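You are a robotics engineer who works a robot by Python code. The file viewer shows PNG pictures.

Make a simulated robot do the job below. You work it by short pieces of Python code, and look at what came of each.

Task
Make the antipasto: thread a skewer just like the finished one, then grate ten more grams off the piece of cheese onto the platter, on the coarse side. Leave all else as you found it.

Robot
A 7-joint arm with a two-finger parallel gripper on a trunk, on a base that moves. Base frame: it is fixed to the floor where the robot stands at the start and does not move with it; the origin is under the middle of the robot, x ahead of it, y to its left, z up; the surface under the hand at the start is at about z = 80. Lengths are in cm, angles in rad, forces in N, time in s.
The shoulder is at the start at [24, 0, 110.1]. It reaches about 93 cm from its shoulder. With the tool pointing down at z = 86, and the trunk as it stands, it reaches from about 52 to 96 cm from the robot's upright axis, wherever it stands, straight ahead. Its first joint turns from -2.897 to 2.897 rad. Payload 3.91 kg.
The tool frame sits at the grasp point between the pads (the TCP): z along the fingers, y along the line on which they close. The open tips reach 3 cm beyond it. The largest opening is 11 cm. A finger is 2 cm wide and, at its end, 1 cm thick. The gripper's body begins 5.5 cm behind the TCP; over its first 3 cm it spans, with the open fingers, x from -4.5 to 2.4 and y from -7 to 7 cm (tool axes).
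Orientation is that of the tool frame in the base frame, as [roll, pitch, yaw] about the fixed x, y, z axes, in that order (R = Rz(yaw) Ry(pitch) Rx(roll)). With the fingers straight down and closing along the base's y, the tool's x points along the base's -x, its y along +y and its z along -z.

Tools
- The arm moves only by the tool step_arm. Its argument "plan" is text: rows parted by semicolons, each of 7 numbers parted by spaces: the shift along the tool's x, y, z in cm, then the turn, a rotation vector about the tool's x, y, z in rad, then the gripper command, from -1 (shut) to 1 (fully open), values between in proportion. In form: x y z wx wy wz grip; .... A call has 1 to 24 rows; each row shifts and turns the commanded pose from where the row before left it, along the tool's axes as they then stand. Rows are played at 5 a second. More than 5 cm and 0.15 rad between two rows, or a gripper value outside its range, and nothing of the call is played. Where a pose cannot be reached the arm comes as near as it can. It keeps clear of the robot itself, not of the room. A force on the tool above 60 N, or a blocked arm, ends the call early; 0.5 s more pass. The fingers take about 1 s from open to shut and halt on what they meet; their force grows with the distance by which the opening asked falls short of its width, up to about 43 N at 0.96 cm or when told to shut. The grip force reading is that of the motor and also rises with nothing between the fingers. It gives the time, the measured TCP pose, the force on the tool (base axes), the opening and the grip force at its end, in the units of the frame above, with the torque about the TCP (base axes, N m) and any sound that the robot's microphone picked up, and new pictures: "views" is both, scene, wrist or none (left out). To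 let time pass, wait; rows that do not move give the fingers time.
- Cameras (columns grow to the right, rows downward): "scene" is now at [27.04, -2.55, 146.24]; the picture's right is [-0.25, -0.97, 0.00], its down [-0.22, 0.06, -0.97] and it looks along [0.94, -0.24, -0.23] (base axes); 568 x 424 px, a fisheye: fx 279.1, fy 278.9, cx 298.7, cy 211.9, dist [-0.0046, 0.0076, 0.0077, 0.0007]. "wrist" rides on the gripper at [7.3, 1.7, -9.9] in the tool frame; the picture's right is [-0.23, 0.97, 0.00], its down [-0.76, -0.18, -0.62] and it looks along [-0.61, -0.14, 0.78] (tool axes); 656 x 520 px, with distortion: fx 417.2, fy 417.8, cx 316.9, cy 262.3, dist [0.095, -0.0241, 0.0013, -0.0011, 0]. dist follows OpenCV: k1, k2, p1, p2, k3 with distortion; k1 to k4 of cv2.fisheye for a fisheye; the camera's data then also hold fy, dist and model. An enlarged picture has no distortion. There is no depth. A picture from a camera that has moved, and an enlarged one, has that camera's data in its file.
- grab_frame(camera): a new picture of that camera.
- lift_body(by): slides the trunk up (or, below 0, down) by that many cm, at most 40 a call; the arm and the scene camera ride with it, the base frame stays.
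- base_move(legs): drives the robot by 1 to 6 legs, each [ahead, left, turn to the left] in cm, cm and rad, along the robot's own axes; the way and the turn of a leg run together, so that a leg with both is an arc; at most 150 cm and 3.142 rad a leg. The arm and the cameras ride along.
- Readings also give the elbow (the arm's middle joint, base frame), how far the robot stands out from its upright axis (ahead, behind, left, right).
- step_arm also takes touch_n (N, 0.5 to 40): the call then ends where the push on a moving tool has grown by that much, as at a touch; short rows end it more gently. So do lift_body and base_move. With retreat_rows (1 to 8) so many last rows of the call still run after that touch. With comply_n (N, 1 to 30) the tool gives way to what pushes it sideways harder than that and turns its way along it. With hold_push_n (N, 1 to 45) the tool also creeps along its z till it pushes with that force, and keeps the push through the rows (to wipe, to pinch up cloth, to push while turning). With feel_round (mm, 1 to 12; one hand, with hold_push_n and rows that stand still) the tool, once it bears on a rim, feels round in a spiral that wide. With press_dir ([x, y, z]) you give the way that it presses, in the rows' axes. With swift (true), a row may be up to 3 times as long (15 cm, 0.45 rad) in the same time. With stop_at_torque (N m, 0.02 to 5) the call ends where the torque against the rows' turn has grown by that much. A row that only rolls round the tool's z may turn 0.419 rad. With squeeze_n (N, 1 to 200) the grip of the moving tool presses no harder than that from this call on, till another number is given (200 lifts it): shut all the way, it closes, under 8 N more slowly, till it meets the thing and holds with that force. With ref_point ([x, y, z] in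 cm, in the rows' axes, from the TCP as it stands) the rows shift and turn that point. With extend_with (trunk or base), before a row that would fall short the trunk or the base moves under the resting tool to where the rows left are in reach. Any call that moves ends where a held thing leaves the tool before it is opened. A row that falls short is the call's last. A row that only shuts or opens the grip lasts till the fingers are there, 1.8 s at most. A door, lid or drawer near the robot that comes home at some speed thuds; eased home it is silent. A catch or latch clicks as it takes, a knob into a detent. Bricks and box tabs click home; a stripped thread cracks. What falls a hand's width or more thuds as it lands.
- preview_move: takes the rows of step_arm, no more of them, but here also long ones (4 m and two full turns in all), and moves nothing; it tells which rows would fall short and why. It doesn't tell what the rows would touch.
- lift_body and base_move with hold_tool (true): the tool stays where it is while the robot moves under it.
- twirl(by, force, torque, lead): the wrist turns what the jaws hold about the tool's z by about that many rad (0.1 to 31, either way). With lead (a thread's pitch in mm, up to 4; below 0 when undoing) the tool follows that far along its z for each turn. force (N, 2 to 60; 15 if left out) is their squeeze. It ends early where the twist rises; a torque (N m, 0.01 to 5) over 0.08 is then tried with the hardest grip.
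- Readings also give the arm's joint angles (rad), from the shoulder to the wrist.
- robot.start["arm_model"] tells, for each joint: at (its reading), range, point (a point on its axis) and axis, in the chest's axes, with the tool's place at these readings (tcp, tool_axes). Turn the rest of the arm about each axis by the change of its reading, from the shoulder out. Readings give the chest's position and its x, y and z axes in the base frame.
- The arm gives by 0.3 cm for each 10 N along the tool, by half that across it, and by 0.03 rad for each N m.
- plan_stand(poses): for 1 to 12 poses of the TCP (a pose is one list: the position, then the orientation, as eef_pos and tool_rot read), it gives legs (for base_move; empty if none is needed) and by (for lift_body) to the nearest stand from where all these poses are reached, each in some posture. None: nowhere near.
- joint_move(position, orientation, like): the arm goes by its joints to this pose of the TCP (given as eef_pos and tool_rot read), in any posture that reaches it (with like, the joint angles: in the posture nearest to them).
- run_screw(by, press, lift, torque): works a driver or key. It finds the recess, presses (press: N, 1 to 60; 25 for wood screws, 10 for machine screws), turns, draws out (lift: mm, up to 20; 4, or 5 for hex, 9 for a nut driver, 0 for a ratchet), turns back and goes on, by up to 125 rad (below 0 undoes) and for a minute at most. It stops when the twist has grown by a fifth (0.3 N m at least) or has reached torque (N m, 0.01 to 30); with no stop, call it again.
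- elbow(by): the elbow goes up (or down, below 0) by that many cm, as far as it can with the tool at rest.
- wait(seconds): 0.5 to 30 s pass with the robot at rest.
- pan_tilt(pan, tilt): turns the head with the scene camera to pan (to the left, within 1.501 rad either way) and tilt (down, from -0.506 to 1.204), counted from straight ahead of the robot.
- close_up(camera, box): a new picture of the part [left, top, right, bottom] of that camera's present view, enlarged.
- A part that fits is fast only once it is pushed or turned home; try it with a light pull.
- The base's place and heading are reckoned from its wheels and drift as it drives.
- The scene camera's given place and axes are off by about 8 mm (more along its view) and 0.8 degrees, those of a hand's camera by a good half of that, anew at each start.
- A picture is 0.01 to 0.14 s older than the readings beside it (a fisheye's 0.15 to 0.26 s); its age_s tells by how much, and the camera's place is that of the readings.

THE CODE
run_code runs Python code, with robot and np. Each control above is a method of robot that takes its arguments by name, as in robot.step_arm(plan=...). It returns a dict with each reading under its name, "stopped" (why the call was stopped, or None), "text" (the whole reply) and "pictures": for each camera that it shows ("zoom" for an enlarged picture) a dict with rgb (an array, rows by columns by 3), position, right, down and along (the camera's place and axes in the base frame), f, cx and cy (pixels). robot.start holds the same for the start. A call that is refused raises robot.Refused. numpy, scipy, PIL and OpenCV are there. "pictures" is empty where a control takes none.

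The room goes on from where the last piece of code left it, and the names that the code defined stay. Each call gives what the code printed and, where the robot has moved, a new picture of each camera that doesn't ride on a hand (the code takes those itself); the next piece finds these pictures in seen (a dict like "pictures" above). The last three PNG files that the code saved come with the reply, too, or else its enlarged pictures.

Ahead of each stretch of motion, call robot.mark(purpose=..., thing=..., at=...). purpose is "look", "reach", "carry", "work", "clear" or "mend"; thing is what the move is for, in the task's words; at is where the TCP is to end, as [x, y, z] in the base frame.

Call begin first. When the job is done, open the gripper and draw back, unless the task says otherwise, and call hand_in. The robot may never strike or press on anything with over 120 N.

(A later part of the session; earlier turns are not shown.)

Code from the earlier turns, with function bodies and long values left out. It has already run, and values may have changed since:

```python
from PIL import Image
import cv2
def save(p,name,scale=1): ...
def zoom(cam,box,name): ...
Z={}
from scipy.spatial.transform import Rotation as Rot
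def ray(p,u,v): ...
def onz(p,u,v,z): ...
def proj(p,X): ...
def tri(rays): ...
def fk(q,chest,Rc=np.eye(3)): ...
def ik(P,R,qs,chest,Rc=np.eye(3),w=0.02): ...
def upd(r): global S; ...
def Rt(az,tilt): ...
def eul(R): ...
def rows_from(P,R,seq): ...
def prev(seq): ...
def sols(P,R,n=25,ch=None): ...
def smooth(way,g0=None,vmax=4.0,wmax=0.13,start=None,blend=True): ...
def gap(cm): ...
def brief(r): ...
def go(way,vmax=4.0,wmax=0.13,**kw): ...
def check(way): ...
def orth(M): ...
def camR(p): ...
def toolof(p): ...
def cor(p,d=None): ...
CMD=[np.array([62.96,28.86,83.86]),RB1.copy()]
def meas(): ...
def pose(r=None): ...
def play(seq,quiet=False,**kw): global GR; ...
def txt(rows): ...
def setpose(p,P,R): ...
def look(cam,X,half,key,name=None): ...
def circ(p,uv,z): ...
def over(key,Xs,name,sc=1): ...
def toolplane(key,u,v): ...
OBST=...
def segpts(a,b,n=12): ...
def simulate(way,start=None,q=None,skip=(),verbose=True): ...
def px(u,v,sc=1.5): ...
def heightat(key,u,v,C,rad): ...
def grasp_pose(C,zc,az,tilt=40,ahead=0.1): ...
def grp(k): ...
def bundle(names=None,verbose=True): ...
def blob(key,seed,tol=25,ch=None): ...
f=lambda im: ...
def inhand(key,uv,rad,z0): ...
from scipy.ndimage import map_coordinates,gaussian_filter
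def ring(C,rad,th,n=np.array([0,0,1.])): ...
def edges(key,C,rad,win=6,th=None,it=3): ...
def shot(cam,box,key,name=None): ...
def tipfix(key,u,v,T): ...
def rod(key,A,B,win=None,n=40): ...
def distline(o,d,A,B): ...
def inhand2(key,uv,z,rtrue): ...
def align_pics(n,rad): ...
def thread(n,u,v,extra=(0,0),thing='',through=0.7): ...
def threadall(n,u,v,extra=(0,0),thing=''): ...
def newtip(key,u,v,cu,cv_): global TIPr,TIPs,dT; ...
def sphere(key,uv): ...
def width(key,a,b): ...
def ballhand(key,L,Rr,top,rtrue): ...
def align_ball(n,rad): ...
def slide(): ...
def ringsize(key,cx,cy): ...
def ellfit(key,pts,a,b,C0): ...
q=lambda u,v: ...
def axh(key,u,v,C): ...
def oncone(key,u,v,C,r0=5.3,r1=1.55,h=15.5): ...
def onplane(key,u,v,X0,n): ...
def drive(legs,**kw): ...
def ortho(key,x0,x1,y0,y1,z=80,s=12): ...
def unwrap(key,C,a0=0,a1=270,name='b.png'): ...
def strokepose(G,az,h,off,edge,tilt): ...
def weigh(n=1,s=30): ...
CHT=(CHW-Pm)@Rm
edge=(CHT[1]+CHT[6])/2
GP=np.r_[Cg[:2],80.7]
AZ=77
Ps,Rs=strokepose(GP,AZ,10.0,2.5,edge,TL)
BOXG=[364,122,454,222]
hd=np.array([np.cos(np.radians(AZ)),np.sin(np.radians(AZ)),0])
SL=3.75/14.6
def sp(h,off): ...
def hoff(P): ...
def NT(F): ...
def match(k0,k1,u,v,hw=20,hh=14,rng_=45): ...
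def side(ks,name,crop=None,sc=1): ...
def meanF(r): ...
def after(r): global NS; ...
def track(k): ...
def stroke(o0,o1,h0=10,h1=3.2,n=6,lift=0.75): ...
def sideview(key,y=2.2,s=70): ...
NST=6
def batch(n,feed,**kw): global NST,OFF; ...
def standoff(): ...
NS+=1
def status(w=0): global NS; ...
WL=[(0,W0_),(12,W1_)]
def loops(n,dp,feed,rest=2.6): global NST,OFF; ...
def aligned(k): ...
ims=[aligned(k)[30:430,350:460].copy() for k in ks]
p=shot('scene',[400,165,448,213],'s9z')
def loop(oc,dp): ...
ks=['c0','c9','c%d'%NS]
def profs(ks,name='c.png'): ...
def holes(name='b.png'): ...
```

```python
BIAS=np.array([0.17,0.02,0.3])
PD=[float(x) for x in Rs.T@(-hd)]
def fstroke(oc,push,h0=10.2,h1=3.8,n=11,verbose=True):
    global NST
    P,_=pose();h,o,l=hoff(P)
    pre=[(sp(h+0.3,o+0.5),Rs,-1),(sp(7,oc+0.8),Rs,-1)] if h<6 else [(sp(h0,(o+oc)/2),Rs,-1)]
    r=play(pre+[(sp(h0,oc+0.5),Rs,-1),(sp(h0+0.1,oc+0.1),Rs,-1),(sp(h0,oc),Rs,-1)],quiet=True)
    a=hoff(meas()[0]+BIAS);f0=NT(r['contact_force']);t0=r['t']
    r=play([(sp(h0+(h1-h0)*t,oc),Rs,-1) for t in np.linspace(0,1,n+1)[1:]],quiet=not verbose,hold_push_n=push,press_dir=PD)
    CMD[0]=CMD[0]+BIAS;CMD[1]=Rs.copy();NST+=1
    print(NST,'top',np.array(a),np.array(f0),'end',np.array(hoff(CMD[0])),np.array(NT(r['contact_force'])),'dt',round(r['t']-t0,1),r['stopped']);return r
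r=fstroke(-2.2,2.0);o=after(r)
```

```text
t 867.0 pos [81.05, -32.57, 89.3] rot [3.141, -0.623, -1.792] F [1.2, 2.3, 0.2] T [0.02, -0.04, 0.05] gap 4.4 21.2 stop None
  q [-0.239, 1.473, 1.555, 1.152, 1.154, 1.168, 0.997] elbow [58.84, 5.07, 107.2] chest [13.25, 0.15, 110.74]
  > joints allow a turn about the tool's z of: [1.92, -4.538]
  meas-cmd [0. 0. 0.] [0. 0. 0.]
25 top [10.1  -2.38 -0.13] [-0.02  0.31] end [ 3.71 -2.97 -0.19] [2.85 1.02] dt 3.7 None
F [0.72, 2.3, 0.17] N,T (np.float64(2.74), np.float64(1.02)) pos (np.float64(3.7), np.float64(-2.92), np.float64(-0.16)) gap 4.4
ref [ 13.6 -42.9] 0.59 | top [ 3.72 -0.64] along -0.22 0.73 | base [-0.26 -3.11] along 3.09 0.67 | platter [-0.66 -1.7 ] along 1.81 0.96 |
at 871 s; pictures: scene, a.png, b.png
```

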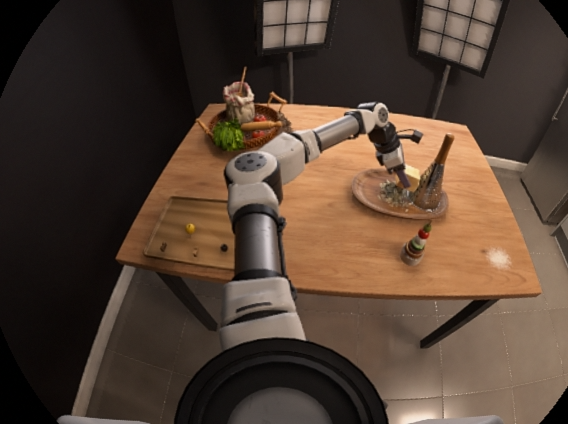

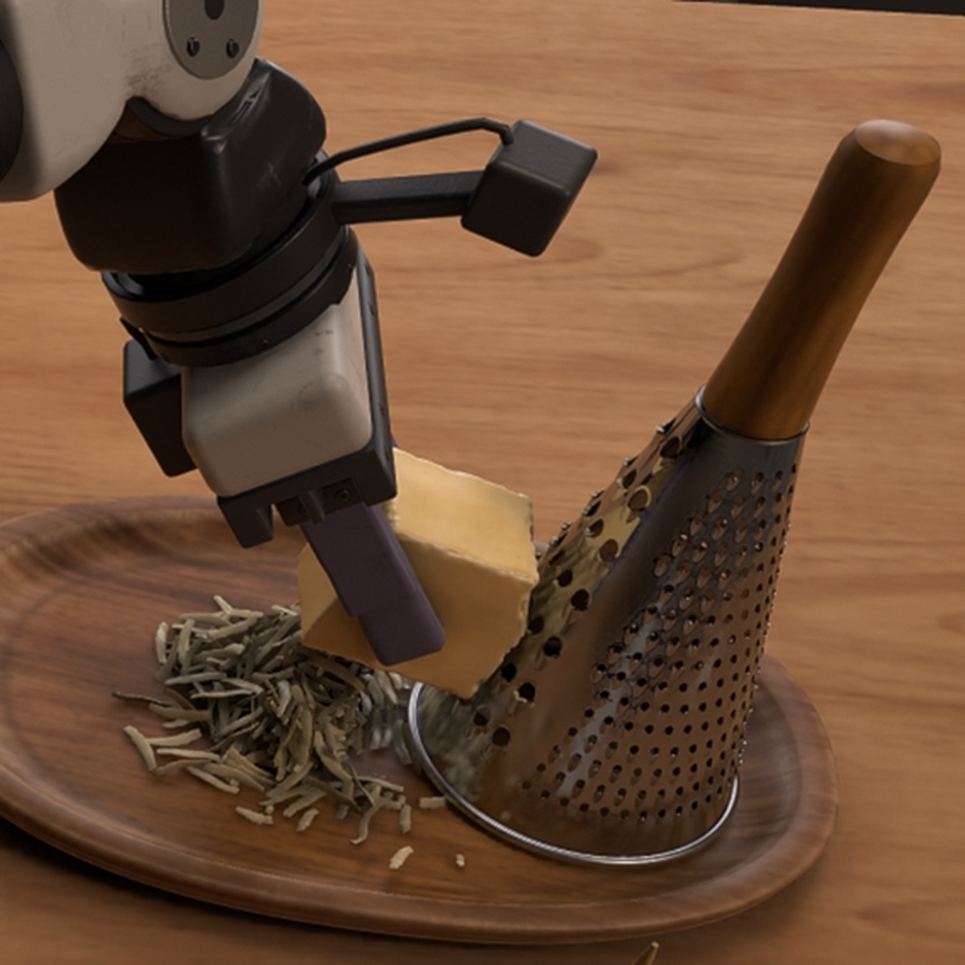

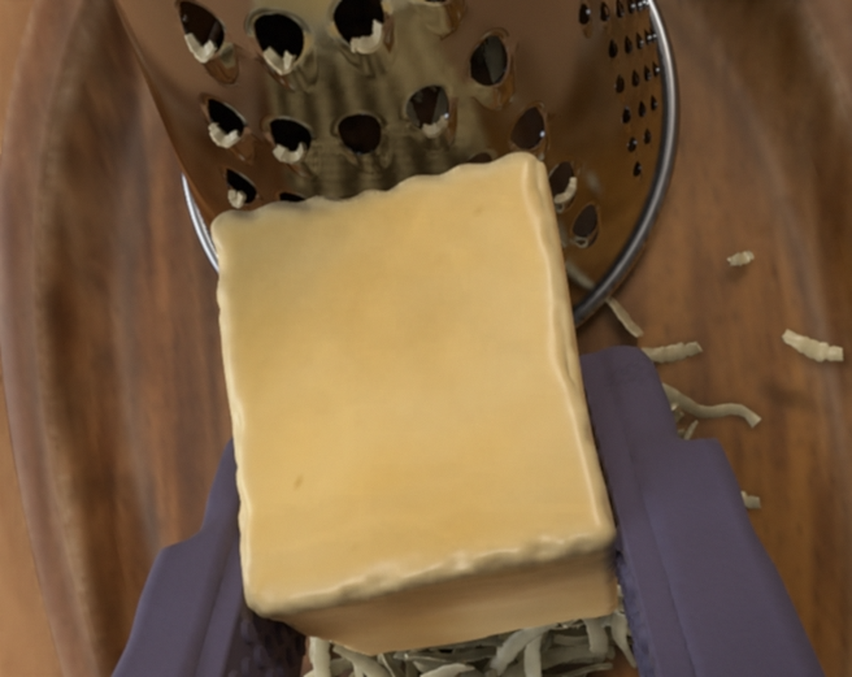

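```python
LAST={'ref':np.zeros(3),'top':np.array([-0.3,-3.0,0]),'base':np.array([-0.3,-3.0,0]),'platter':np.array([-0.66,-1.7,0])}
def match2(k0,k1,u,v,du,dv,hw,hh,rg=16):
    a=Z[k0]['rgb'].astype(np.float32);b=cv2.copyMakeBorder(Z[k1]['rgb'].astype(np.float32),60,60,60,60,cv2.BORDER_REPLICATE);u=int(u);v=int(v)
    x0=int(u+du)+60-hw-rg;y0=int(v+dv)+60-hh-rg
    m=cv2.matchTemplate(b[y0:y0+2*(hh+rg)+1,x0:x0+2*(hw+rg)+1],a[v-hh:v+hh+1,u-hw:u+hw+1],cv2.TM_CCOEFF_NORMED)
    j,i=np.unravel_index(m[1:-1,1:-1].argmax(),m[1:-1,1:-1].shape);j+=1;i+=1
    dx=(m[j,i-1]-m[j,i+1])/(2*(m[j,i-1]-2*m[j,i]+m[j,i+1]));dy=(m[j-1,i]-m[j+1,i])/(2*(m[j-1,i]-2*m[j,i]+m[j+1,i]))
    return x0+i+dx+hw-60,y0+j+dy+hh-60,m[j,i]
REF=onz(cor('g0'),*px(700,900,1.7),80)
def track(k,verbose=True):
    c0=cor('g0');c=cor(k);out={}
    for n,X,hw,hh in (('ref',onz(c0,*px(660,940,1.7),95.5),9,9),('top',np.array([79.94,-38.82,104.3]),30,18),('base',GP+[-4.6,2.6,0.2],55,12),('platter',np.array([72.5,-44.5,81.6]),45,35)):
        u,v=np.round(proj(c0,X));du,dv=proj(c,X+LAST[n])-[u,v];u2,v2,sc=match2('g0',k,u,v,du,dv,hw,hh)
        out[n]=onz(c,u2,v2,X[2])-onz(c0,u,v,X[2])
        if sc>0.85:LAST[n]=out[n]
        if verbose:print(n,out[n][:2].round(2),'along',round(-out[n]@hd,2),round(float(sc),2),end=' | ')
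    if verbose:print()
    return out
track('g%d'%NS)
def slowstroke(ol,k=0.015,h0=10.2,h1=3.7):
    """ol: loaded offset at the bottom"""
    global NST,NS
    h,o,l=hoff(pose()[0])
    prof=([(h+0.1,o-ol+0.45),(h+1.2,0.95),(7.3,1.05),(9.6,0.95)] if h<6 else [(h0,(o-ol+1)/2+.2),(h0,1.0)])+[(h0+0.4,0.7),(h0+0.5,0.45),(h0+0.4,0.28),(h0,0.12)]
    prof+=[(x,0.03 if i==0 else 0) for i,x in enumerate(np.linspace(h0,h1+0.35,10)[1:])]+[(h1,0)]
    r=play([(sp(x,ol+d-k*(x-4))+LAT*np.cross([0,0,1],hd),Rs,-1) for x,d in prof],quiet=True);NST+=1;NS+=1
    shot('scene',BOXG,'g%d'%NS);t=track('g%d'%NS,False)
    print(NST,'ol',round(ol,2),'meas',np.array(hoff(Z['g%d'%NS]['tcp'][0]+BIAS)),'NT',np.array(NT(r['contact_force'])),{n:round(float(-x@hd),2) for n,x in t.items()},'chest',r['chest position'],r['stopped'],[l for l in r['text'].split('\n') if 'sound' in l or 'heard' in l]);return r,t
LAT=-0.15
for i in range(3):
    r,t=slowstroke(-2.98)
    if -t['platter']@hd>2.1:break
save(Z['g%d'%NS],'a.png',1.5)
```

```text
ref [0.   0.01] along -0.01 0.67 | top [-0.37 -2.96] along 2.97 0.99 | base [-0.45 -2.94] along 2.97 0.93 | platter [-0.66 -1.7 ] along 1.81 0.96 | 
26 ol -2.98 meas [ 3.61 -2.97 -0.18] NT [ 2.03 -0.  ] {'ref': -0.02, 'top': 3.03, 'base': 3.0, 'platter': 1.83} chest [13.26, 0.14, 110.74] None []
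27 ol -2.98 meas [ 3.65 -3.02 -0.02] NT [1.25 0.5 ] {'ref': -0.02, 'top': 3.0, 'base': 3.09, 'platter': 1.83} chest [13.26, 0.14, 110.74] None []
28 ol -2.98 meas [ 3.63 -3.07  0.02] NT [ 1.72 -0.24] {'ref': -0.02, 'top': 3.06, 'base': 3.12, 'platter': 1.85} chest [13.26, 0.14, 110.74] None []
at 891 s; pictures: scene, a.png
```

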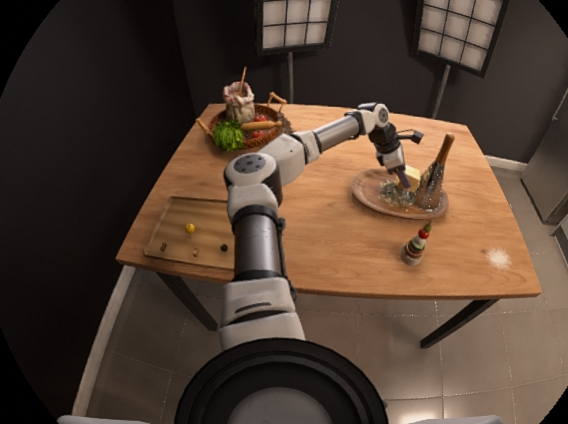

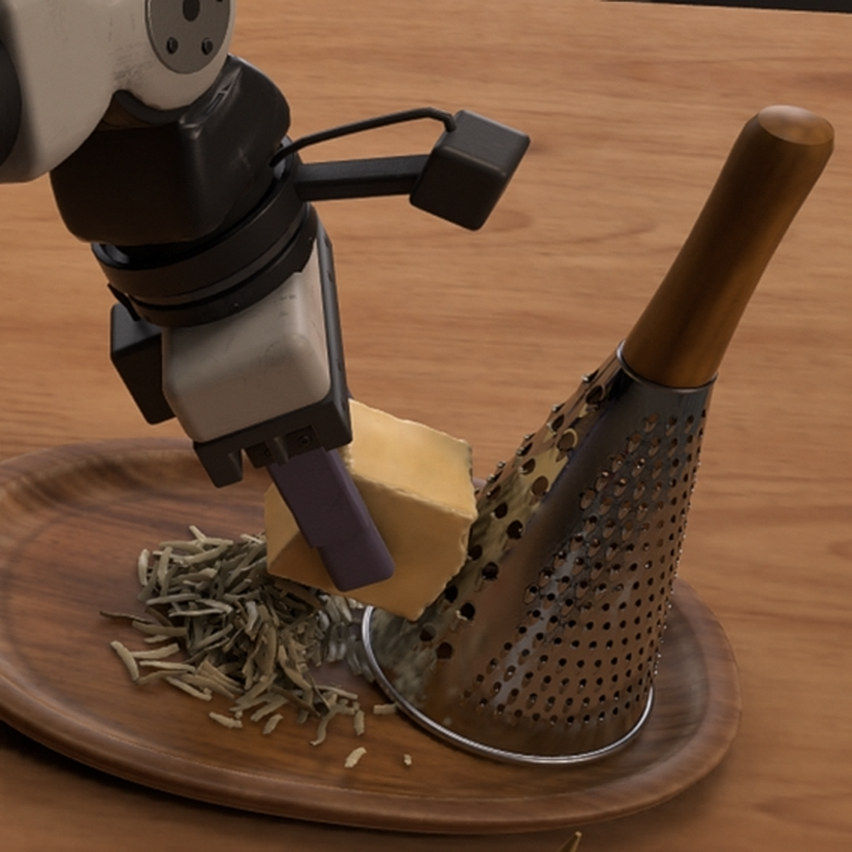

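```python
OL=-2.98
def run(n,feed=0.015,lim=0.35):
    global OL
    p0=-LAST['platter']@hd;pp=p0
    for i in range(n):
        r,t=slowstroke(OL);p=-t['platter']@hd
        OL-=feed if p-pp<0.04 else 0.0
        if NT(r['contact_force'])[0]<0.9: OL-=0.02
        pp=p
        if p>p0+lim or r['stopped'] or np.linalg.norm(t['top']-t['base'])>1.0:break
run(10)
def rest(d=2.6):
    h,o,l=hoff(pose()[0]);return play([(sp(x,OL+dd)+LAT*np.cross([0,0,1],hd),Rs,-1) for x,dd in [(h+0.1,0.45),(h+1.2,1.1),(7.3,d*.7),(9.6,d),(10.2,d)]],quiet=True)
rest();o=status(6);holes();profs(['c0','c10','c%d'%NS])
```

```text
29 ol -2.98 meas [ 3.56 -3.05  0.07] NT [1.3  0.49] {'ref': -0.02, 'top': 3.05, 'base': 3.11, 'platter': 1.87} chest [13.26, 0.14, 110.74] None []
30 ol -3.0 meas [ 3.44 -3.03 -0.13] NT [1.57 0.73] {'ref': -0.02, 'top': 3.05, 'base': 3.12, 'platter': 1.86} chest [13.26, 0.14, 110.73] None []
31 ol -3.01 meas [ 3.62 -3.11  0.01] NT [0.75 0.22] {'ref': -0.02, 'top': 3.07, 'base': 3.13, 'platter': 1.88} chest [13.26, 0.13, 110.73] None []
32 ol -3.05 meas [ 3.63 -3.14 -0.08] NT [2.4  1.96] {'ref': -0.02, 'top': 3.09, 'base': 3.17, 'platter': 1.91} chest [13.25, 0.15, 110.73] None []
33 ol -3.06 meas [ 3.55 -3.16 -0.08] NT [2.14 0.38] {'ref': -0.01, 'top': 3.11, 'base': 3.16, 'platter': 1.97} chest [13.26, 0.14, 110.73] None []
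34 ol -3.06 meas [ 3.55 -3.18 -0.08] NT [ 1.94 -0.08] {'ref': -0.01, 'top': 3.11, 'base': 3.08, 'platter': 1.95} chest [13.26, 0.14, 110.7] None []
35 ol -3.08 meas [ 3.64 -3.16 -0.1 ] NT [0.32 0.33] {'ref': -0.02, 'top': 3.11, 'base': 3.15, 'platter': 1.95} chest [13.26, 0.14, 110.7] None []
36 ol -3.11 meas [ 3.58 -3.3  -0.03] NT [ 1.35 -0.97] {'ref': -0.02, 'top': 3.19, 'base': 3.31, 'platter': 1.98} chest [13.26, 0.13, 110.7] None []
37 ol -3.13 meas [ 3.53 -3.23 -0.27] NT [ 0.71 -0.18] {'ref': -0.02, 'top': 3.15, 'base': 3.23, 'platter': 1.99} chest [13.26, 0.13, 110.7] None []
38 ol -3.16 meas [ 3.48 -3.31 -0.05] NT [3.02 1.08] {'ref': -0.02, 'top': 3.19, 'base': 3.27, 'platter': 1.97} chest [13.11, 0.19, 110.62] None []
['mean force: [0.05, -0.01, -1.43]']
[[ 0.05  0.01 -0.02 -0.03 -0.03  0.02]
 [-0.01  0.02 -0.03  0.02  0.04  0.  ]
 [-1.43 -1.5  -1.44 -1.54 -1.46 -1.45]] [ 0.     0.007 -1.47 ]
ref [0.   0.02] along -0.02 0.65 | top [-0.46 -3.16] along 3.18 0.99 | base [-0.63 -3.27] along 3.33 0.92 | platter [-0.72 -1.93] along 2.04 0.94 | 
NS 25 gap 4.4
at 1129 s; pictures: scene, a.png, b.png, c.png
```

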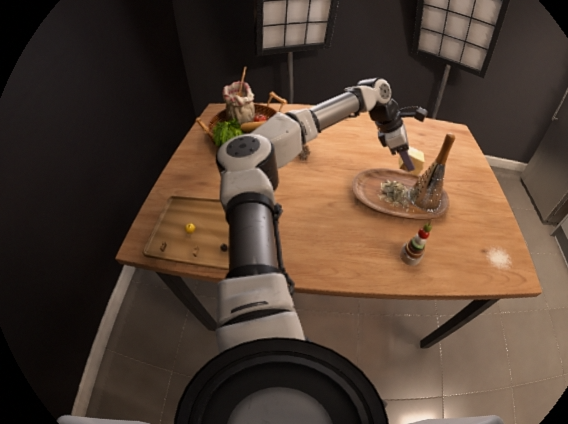

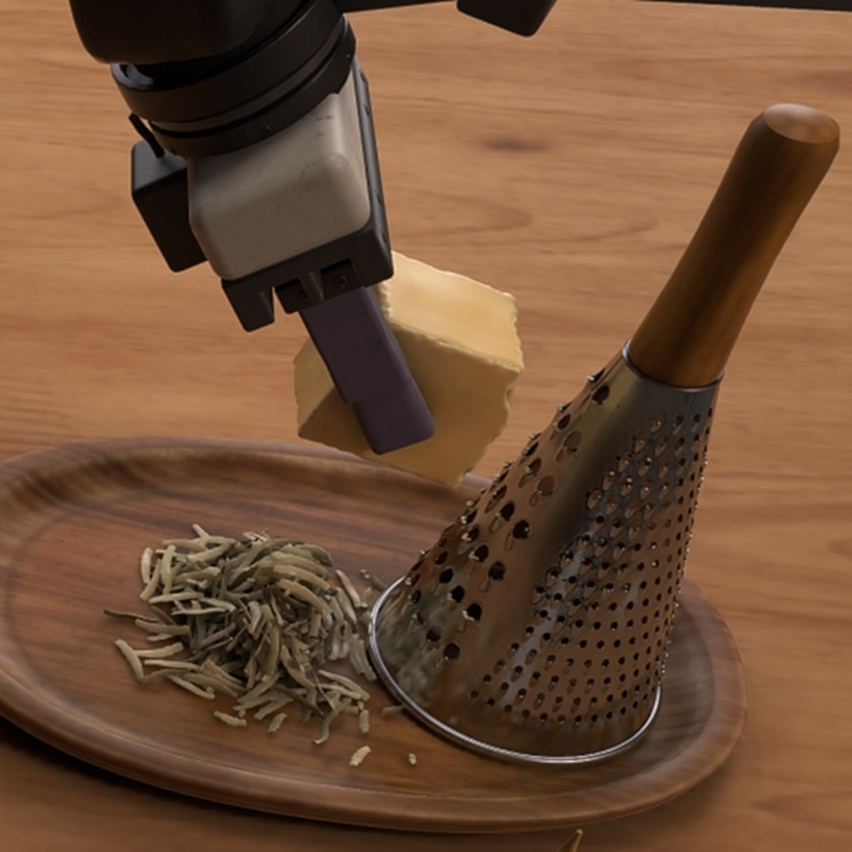

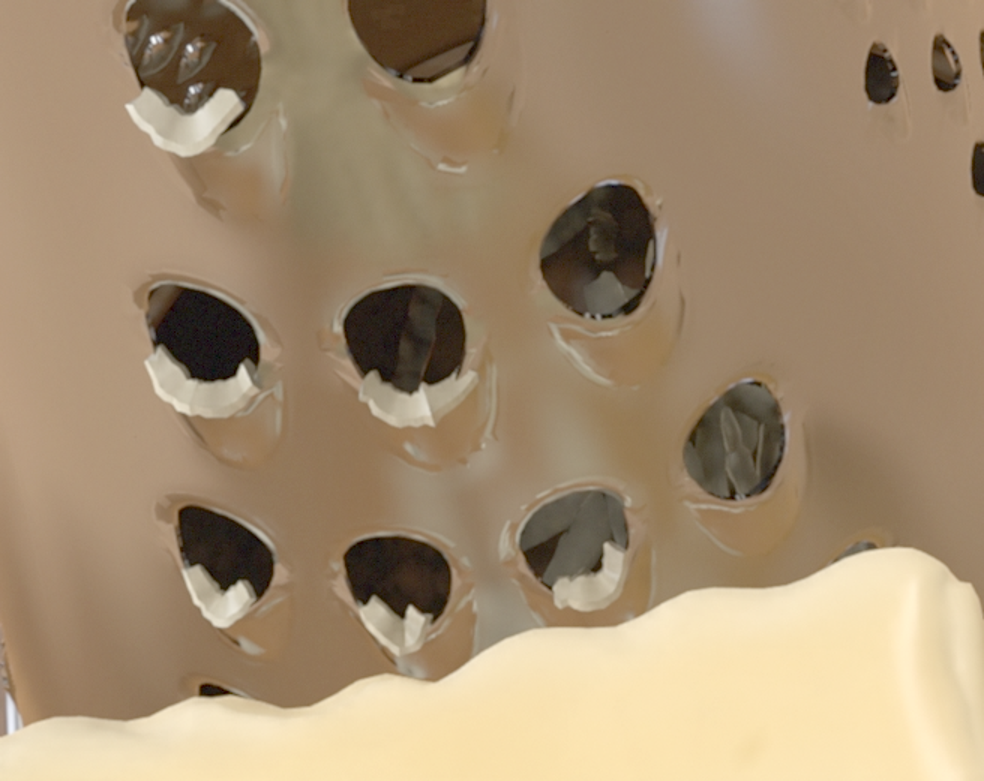

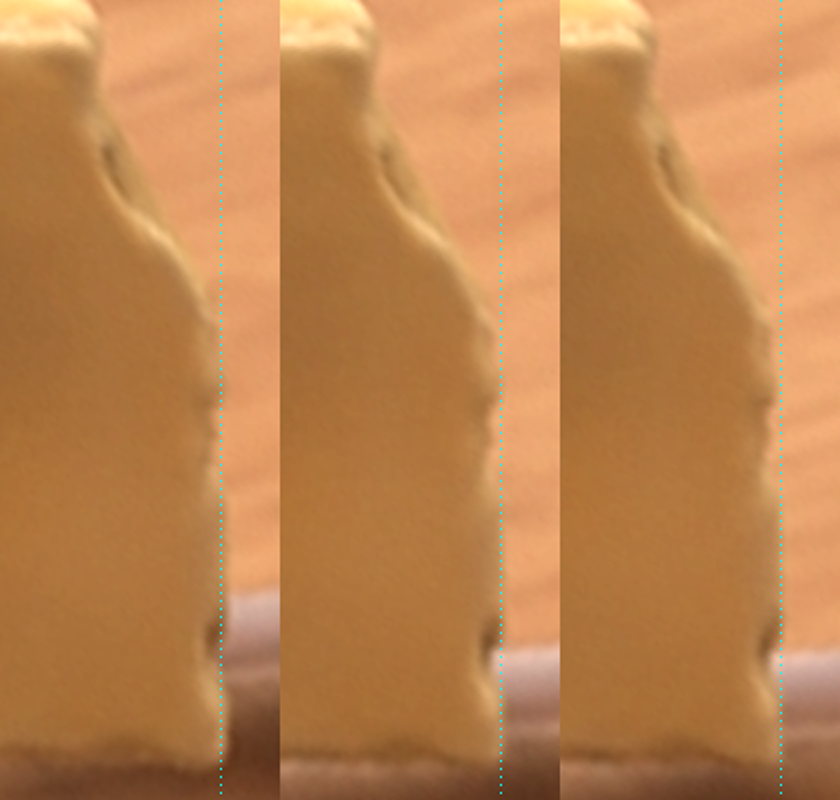

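```python
lat=np.cross([0,0,1],hd)
def reldepth(k):
    c=cor(k);P,R=Z[k]['tcp'];P2,R2=Z['g2']['tcp'];c2=cor('g2')
    X2=P2+R2@[0,3.2,2.4];u,v=np.round(proj(c2,X2));du,dv=proj(c,P+R@[0,3.2,2.4])-proj(c2,X2);u2,v2,s1=match2('g2',k,u,v,du,dv,24,20,12)
    F=onplane(k,u2,v2,X2+lat*((Z[k]['cmd'][0]-Z['g2']['cmd'][0])@lat),lat)-onplane('g2',u,v,X2,lat)
    # a patch of the fine panel at contact height
    G2=GP+[-4.0,-1.0,5.0];u,v=np.round(proj(c2,G2));gs=F-[0,0,F[2]];du,dv=proj(c,G2+gs)-proj(c2,G2)
    out=[]
    for X,hw,hh in ((GP+[-4.6,1.4,0.2],55,12),(GP+[-1.5,-1.0,14.6],38,14)):
        u,v=np.round(proj(c2,X));du,dv=proj(c,X+gs)-proj(c2,X);u2,v2,s=match2('g2',k,u,v,du,dv,hw,hh,16);out.append((onz(c,u2,v2,X[2])-onz(c2,u,v,X[2]))@hd)
    g_=0.67*out[0]+0.33*out[1]
    return round(-(F@hd+SL*F[2]-g_),3),round(float(s1),2),round(float(s),2)
for k in ['g1','g2','g4','g5','g6','g7']+['g%d'%i for i in range(11,25)]:print(k,reldepth(k))
side(['v0','v25'],'b.png',(150,80,440,200),2.6)
side(['g0','g25'],'a.png',(20,280,330,540),2.4)
```

```text
g1 (np.float64(0.093), 0.94, 0.99)
g2 (np.float64(0.0), 1.0, 1.0)
g4 (np.float64(-0.001), 0.93, 0.98)
g5 (np.float64(0.122), 0.93, 0.99)
g6 (np.float64(0.004), 0.88, 0.99)
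g7 (np.float64(0.032), 0.86, 0.99)
g11 (np.float64(0.217), 0.85, 0.99)
g12 (np.float64(0.205), 0.85, 0.99)
g13 (np.float64(0.2), 0.85, 0.99)
g14 (np.float64(0.222), 0.85, 0.99)
g15 (np.float64(0.248), 0.84, 0.99)
g16 (np.float64(0.153), 0.84, 0.99)
g17 (np.float64(0.227), 0.84, 0.99)
g18 (np.float64(0.194), 0.85, 0.99)
g19 (np.float64(0.199), 0.85, 0.98)
g20 (np.float64(0.275), 0.85, 0.99)
g21 (np.float64(0.2), 0.85, 0.99)
g22 (np.float64(0.296), 0.84, 0.98)
g23 (np.float64(0.085), 0.86, 0.99)
g24 (np.float64(0.304), 0.83, 0.98)
at 1129 s; pictures: b.png, a.png
```

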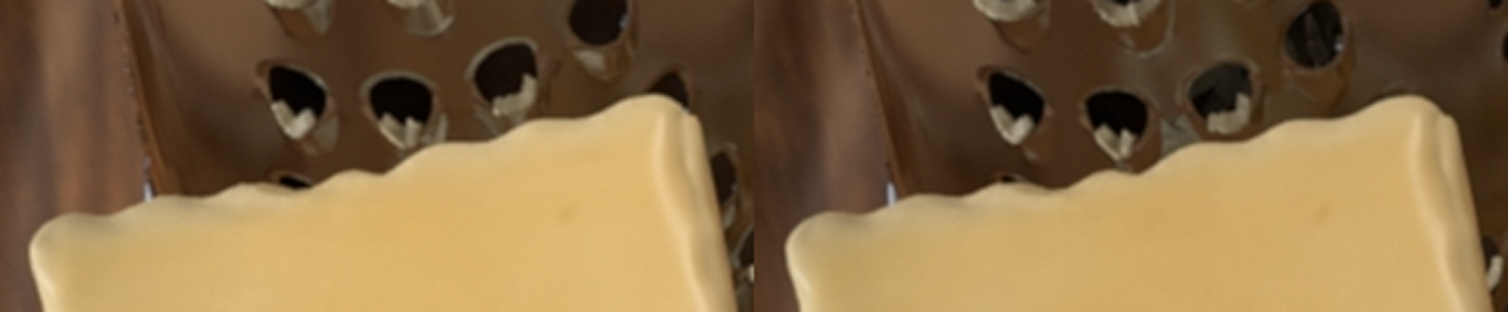

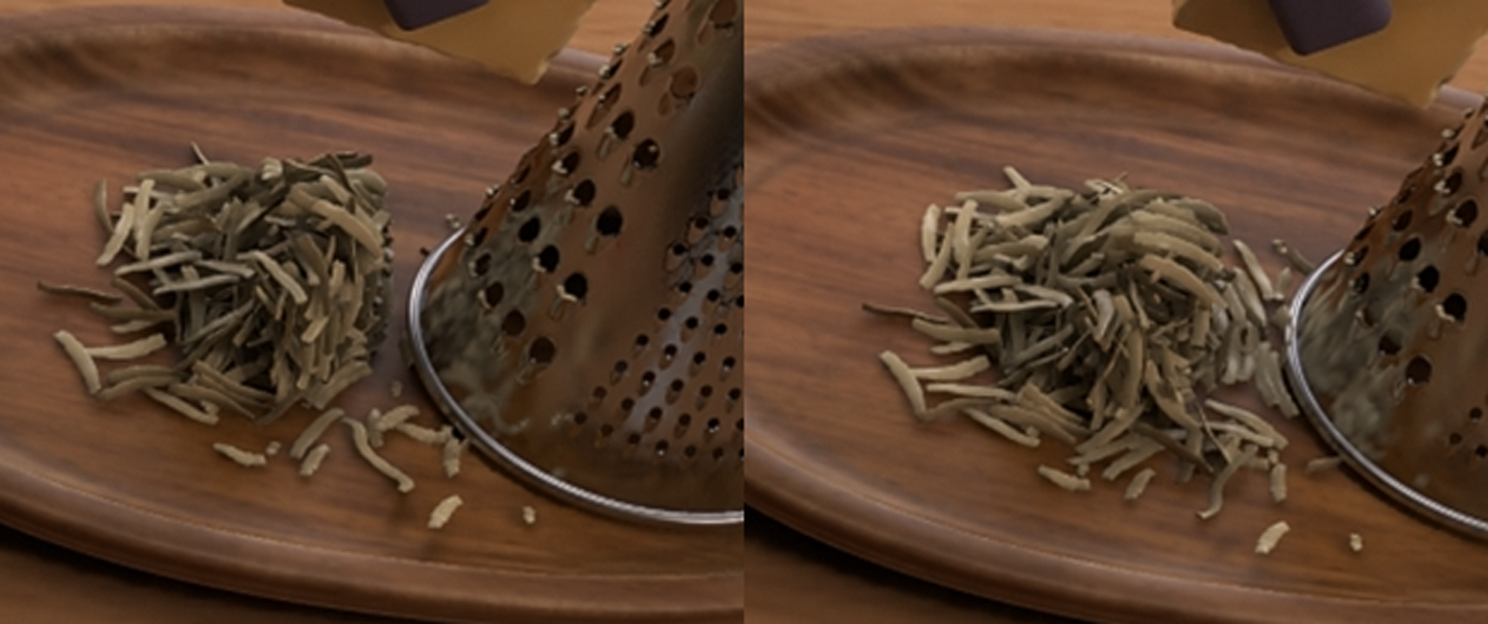

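```python
PL=np.array([80,-23.5,97.]);RL=Rt(42,-62)
way=[(PL,RL,-1)]
OBST.update(gr=((79.3,-41.9),1.5,104.5),grb=((79.3,-41.9),3.6,88),grc=((79.3,-41.9),2.3,93))
simulate(way,skip=('cheese',));P,R=pose();t=robot.preview_move(plan=txt(rows_from(P,R,way)))['text'];print(t);assert t.startswith('every')
robot.mark(purpose="look",thing="grated end of the cheese",at=list(PL))
r=play(smooth(way)+[way[-1]]*2)
Pm,Rm=meas();look('scene',Pm+Rm@(edge+[1,0,-1.5]),24,'f1');save(Z['f1'],'a.png',1.9)
over('f1',Pm+CHT@Rm.T,'b.png',1.9)
```

```text
rows 7 err 0.0 elbow [ 59.11   -0.046 107.018] min z 106.9 q [-0.084  1.446  1.314  0.519  0.807  1.952  1.765] 
  {'gr': (7.0, 'fing'), 'grb': (7.8, 'fing'), 'grc': (6.3, 'fing')}
every row is in reach
t 1131.1 pos [79.69, -23.37, 96.33] rot [-3.133, -1.082, -2.419] F [-0.2, 0.1, -1.2] T [0.02, -0.04, 0.01] gap 4.4 21.1 stop None
  q [-0.108, 1.429, 1.318, 0.569, 0.808, 1.93, 1.758] elbow [58.94, 0.7, 106.22] chest [13.12, 0.17, 110.62]
  > mean force: [-0.24, 0.56, -1.48]
  > joints allow a turn about the tool's z of: [1.222, -4.887]
  meas-cmd [-0.382  0.062 -0.657] [-0.002 -0.003 -0.003]
at 1131 s; pictures: scene, a.png, b.png
```

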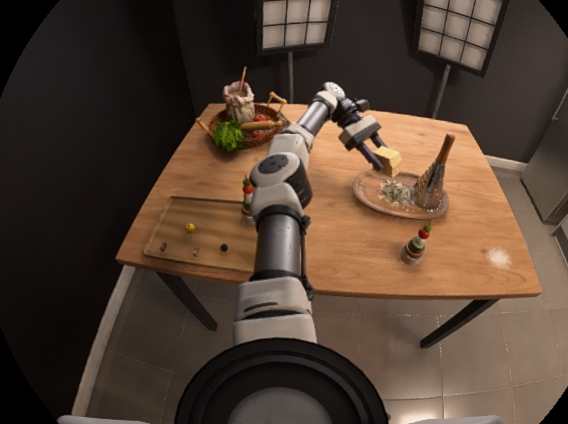

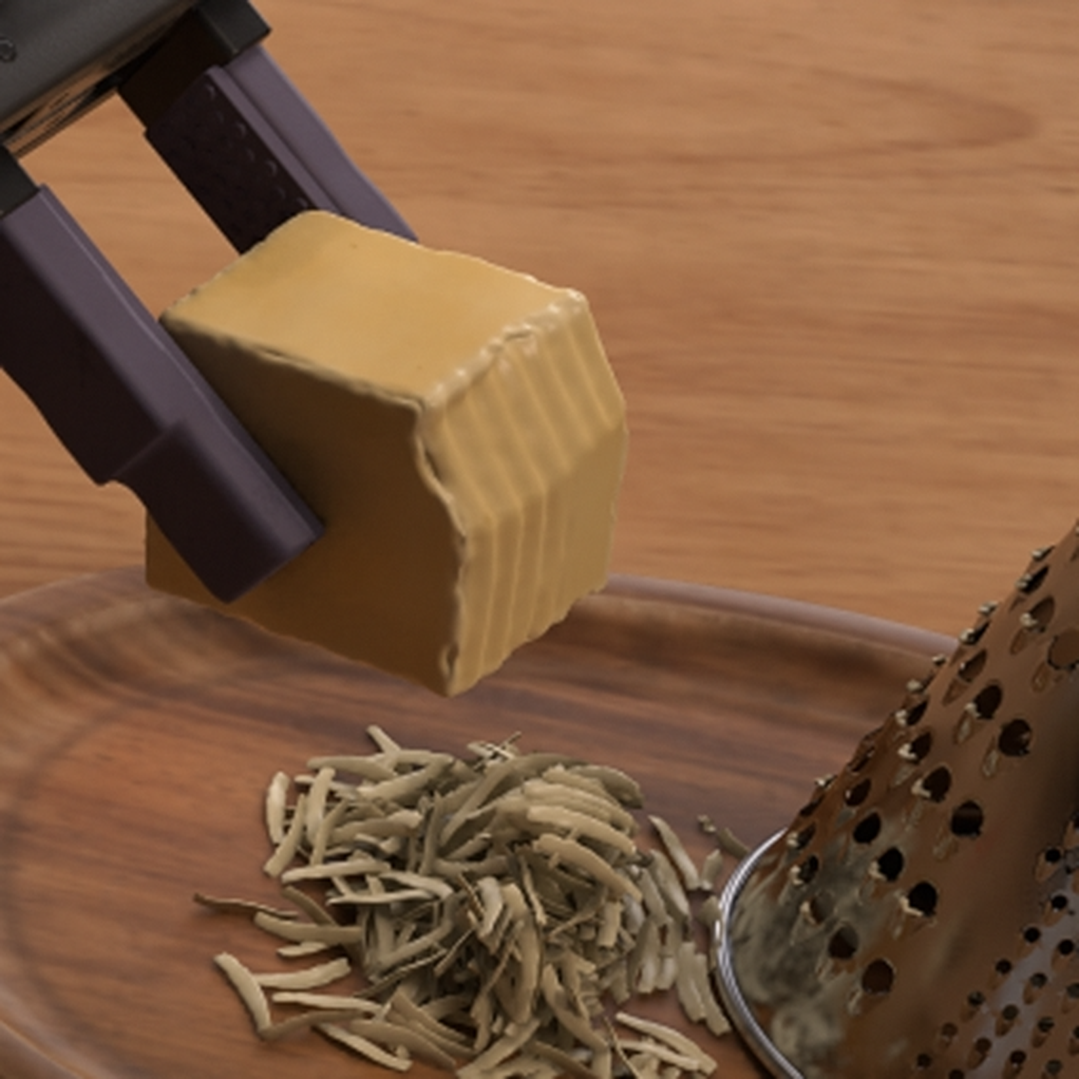

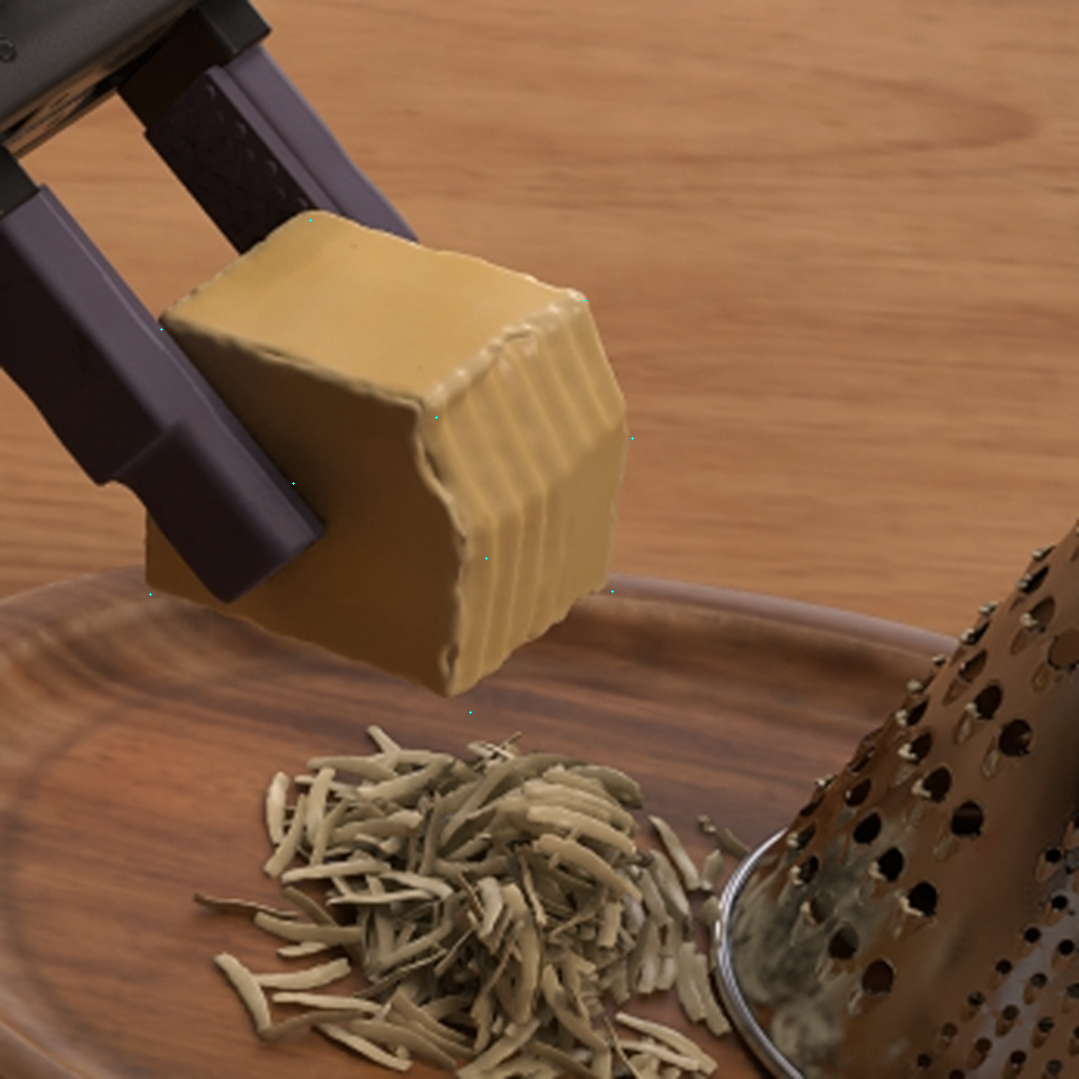

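```python
Pg0,Rg0=Z['w52']['tcp']
# cheese frame: origin rear bottom middle, x toward the grated end
oc_=np.array([61.95,-16.41,80.]);a_=np.radians(-1.6);Rch=Rot.from_euler('z',a_).as_matrix()
def chframe(key):
    if key in('w49c','s49c','s44p'): return oc_+[0.05,-0.05,0],Rch
    if key in('w51',): return oc_,Rch
    if key in('w37c','w38c','s2','s9t'): return oc_+[0.1,-0.55,0],Rch
    P,R=Z[key]['tcp'];return P+R@Rg0.T@(oc_-Pg0),R@Rg0.T@Rch
def planeview(key,o,ea,eb,ar,br,s=110):
    O,Rr=chframe(key);A,B=np.meshgrid(np.arange(*ar,1/s),np.arange(*br,1/s))
    X=O+(np.array(o)+A[...,None]*np.array(ea)+B[...,None]*np.array(eb)).reshape(-1,3)@Rr.T
    uv=proj(cor(key),X).reshape(*A.shape,2).astype(np.float32);return cv2.remap(Z[key]['rgb'].astype(np.uint8),uv[...,0],uv[...,1],cv2.INTER_CUBIC)
def enh(im):
    g=im.astype(np.float32);m=cv2.GaussianBlur(g,(0,0),18);return np.clip(0.5*m+70+(g-m)*3,0,255).astype(np.uint8)
fb=np.array([np.sin(np.radians(26)),0,-np.cos(np.radians(26))])
def facet(ks,name):
    ims=[enh(planeview(k,[5.1,0,5.22],[0,1,0],fb,(-2.7,2.7),(-0.6,3.4),90)) for k in ks]
    Image.fromarray(np.hstack(ims)).save(name)
facet(['w49c','s49c','f1'],'a.png')
Image.fromarray(np.hstack([enh(planeview(k,[6.15,0,5.22],[0,1,0],[0,0,-1],(-2.7,2.7),(1,6),90)) for k in('w49c','f1')])).save('b.png')
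save(Z['s49c'],'c.png',1.8)
```

```text
at 1131 s; pictures: a.png, b.png, c.png
```

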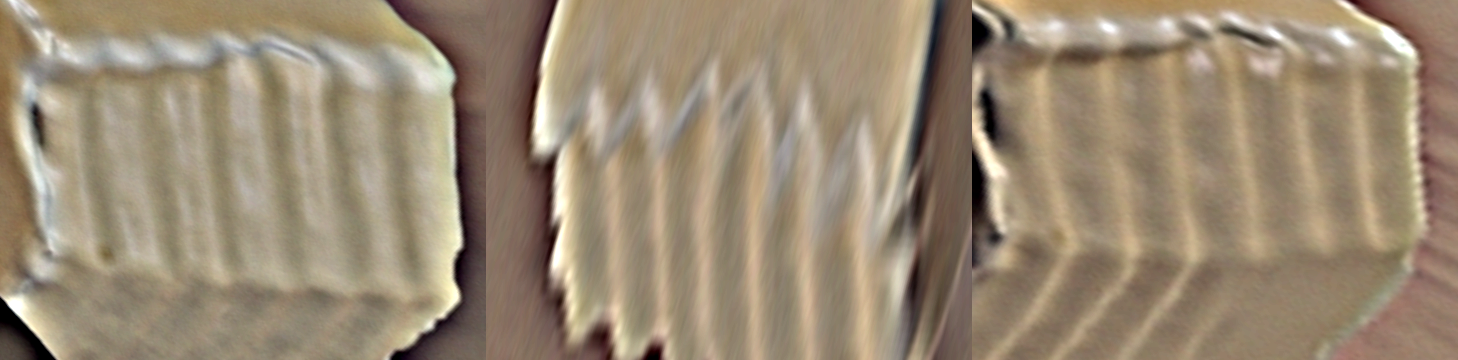

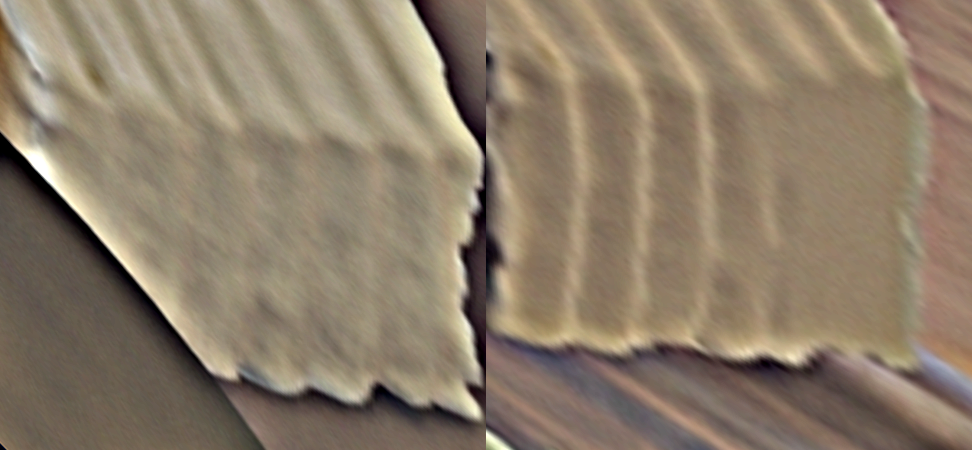

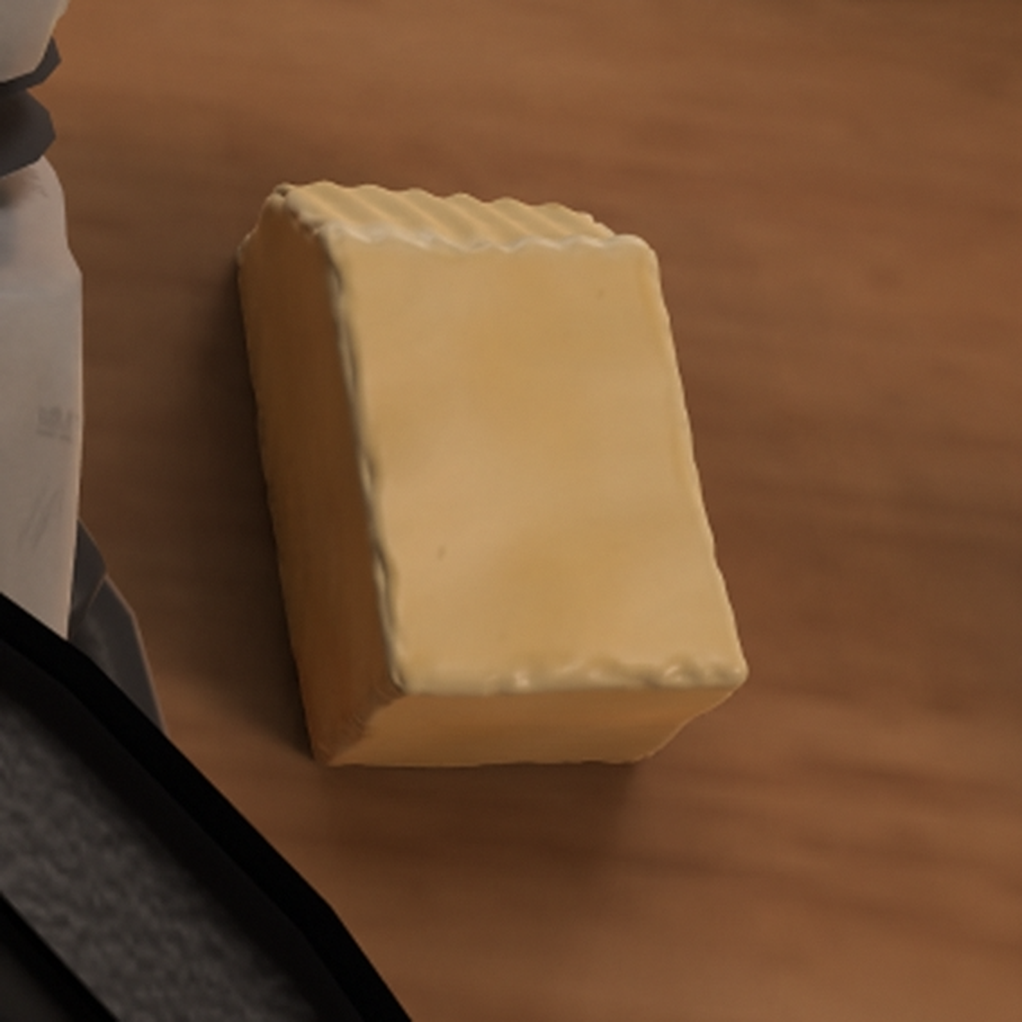

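```python
TL=50;Rs=Rt(AZ,-TL)
def spl(h,o): return sp(h,o)+LAT*lat
way=[(spl(10.2,OL+2.6),Rs,-1)]
simulate(way+[(spl(11.5,OL),Rs,-1),(spl(3.5,OL),Rs,-1)],skip=('cheese',));prev(way+[(spl(11.5,OL),Rs,-1),(spl(3.5,OL),Rs,-1)])
robot.mark(purpose="work",thing="cheese on the grater's coarse side",at=list(spl(3.7,OL)))
r=play(smooth(way)+[way[-1]]*2)
o=status(12);CB='c%d'%NS;save(Z[CB],'c.png',1.7);print(CB,hoff(meas()[0]+BIAS))
```

```text
rows 9 err 0.0 elbow [ 57.638   7.368 102.521] min z 102.5 q [-0.3    1.333  1.464  1.128  1.046  1.129  1.174] 
  {'fin': (6.9, 'fore'), 'gr': (4.9, 'fing'), 'grb': (3.7, 'fing'), 'grc': (4.1, 'fing'), 'table': (8.3, 'body')}
every row is in reach
t 1133.1 pos [81.3, -31.01, 94.45] rot [-3.138, -0.876, -1.798] F [-0.7, -0.7, -1.0] T [0.03, 0.05, -0.03] gap 4.4 20.8 stop None
  q [-0.33, 1.414, 1.421, 1.182, 1.019, 1.173, 1.098] elbow [58.0, 8.59, 105.69] chest [13.12, 0.17, 110.62]
  > mean force: [0.13, -0.45, -1.3]
  > joints allow a turn about the tool's z of: [1.92, -4.712]
  meas-cmd [-0.27  -0.175 -0.45 ] [-0.004 -0.001  0.002]
['mean force: [-0.03, 0.0, -1.5]']
[[-0.03  0.   -0.08  0.   -0.03  0.   -0.01 -0.01 -0.04 -0.05  0.    0.  ]
 [ 0.    0.05  0.05 -0.01  0.    0.03  0.02  0.02 -0.02  0.02  0.01 -0.01]
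 [-1.5  -1.48 -1.47 -1.52 -1.52 -1.48 -1.46 -1.5  -1.54 -1.45 -1.48 -1.46]] [-0.021  0.013 -1.488]
ref [-0.    0.02] along -0.02 0.64 | top [-0.45 -3.16] along 3.18 0.99 | base [-0.63 -3.25] along 3.3 0.93 | platter [-0.72 -1.93] along 2.04 0.94 | 
NS 26 gap 4.4
c26 (np.float64(10.04), np.float64(-0.79), np.float64(-0.09))
at 1494 s; pictures: scene, a.png, b.png, c.png
```

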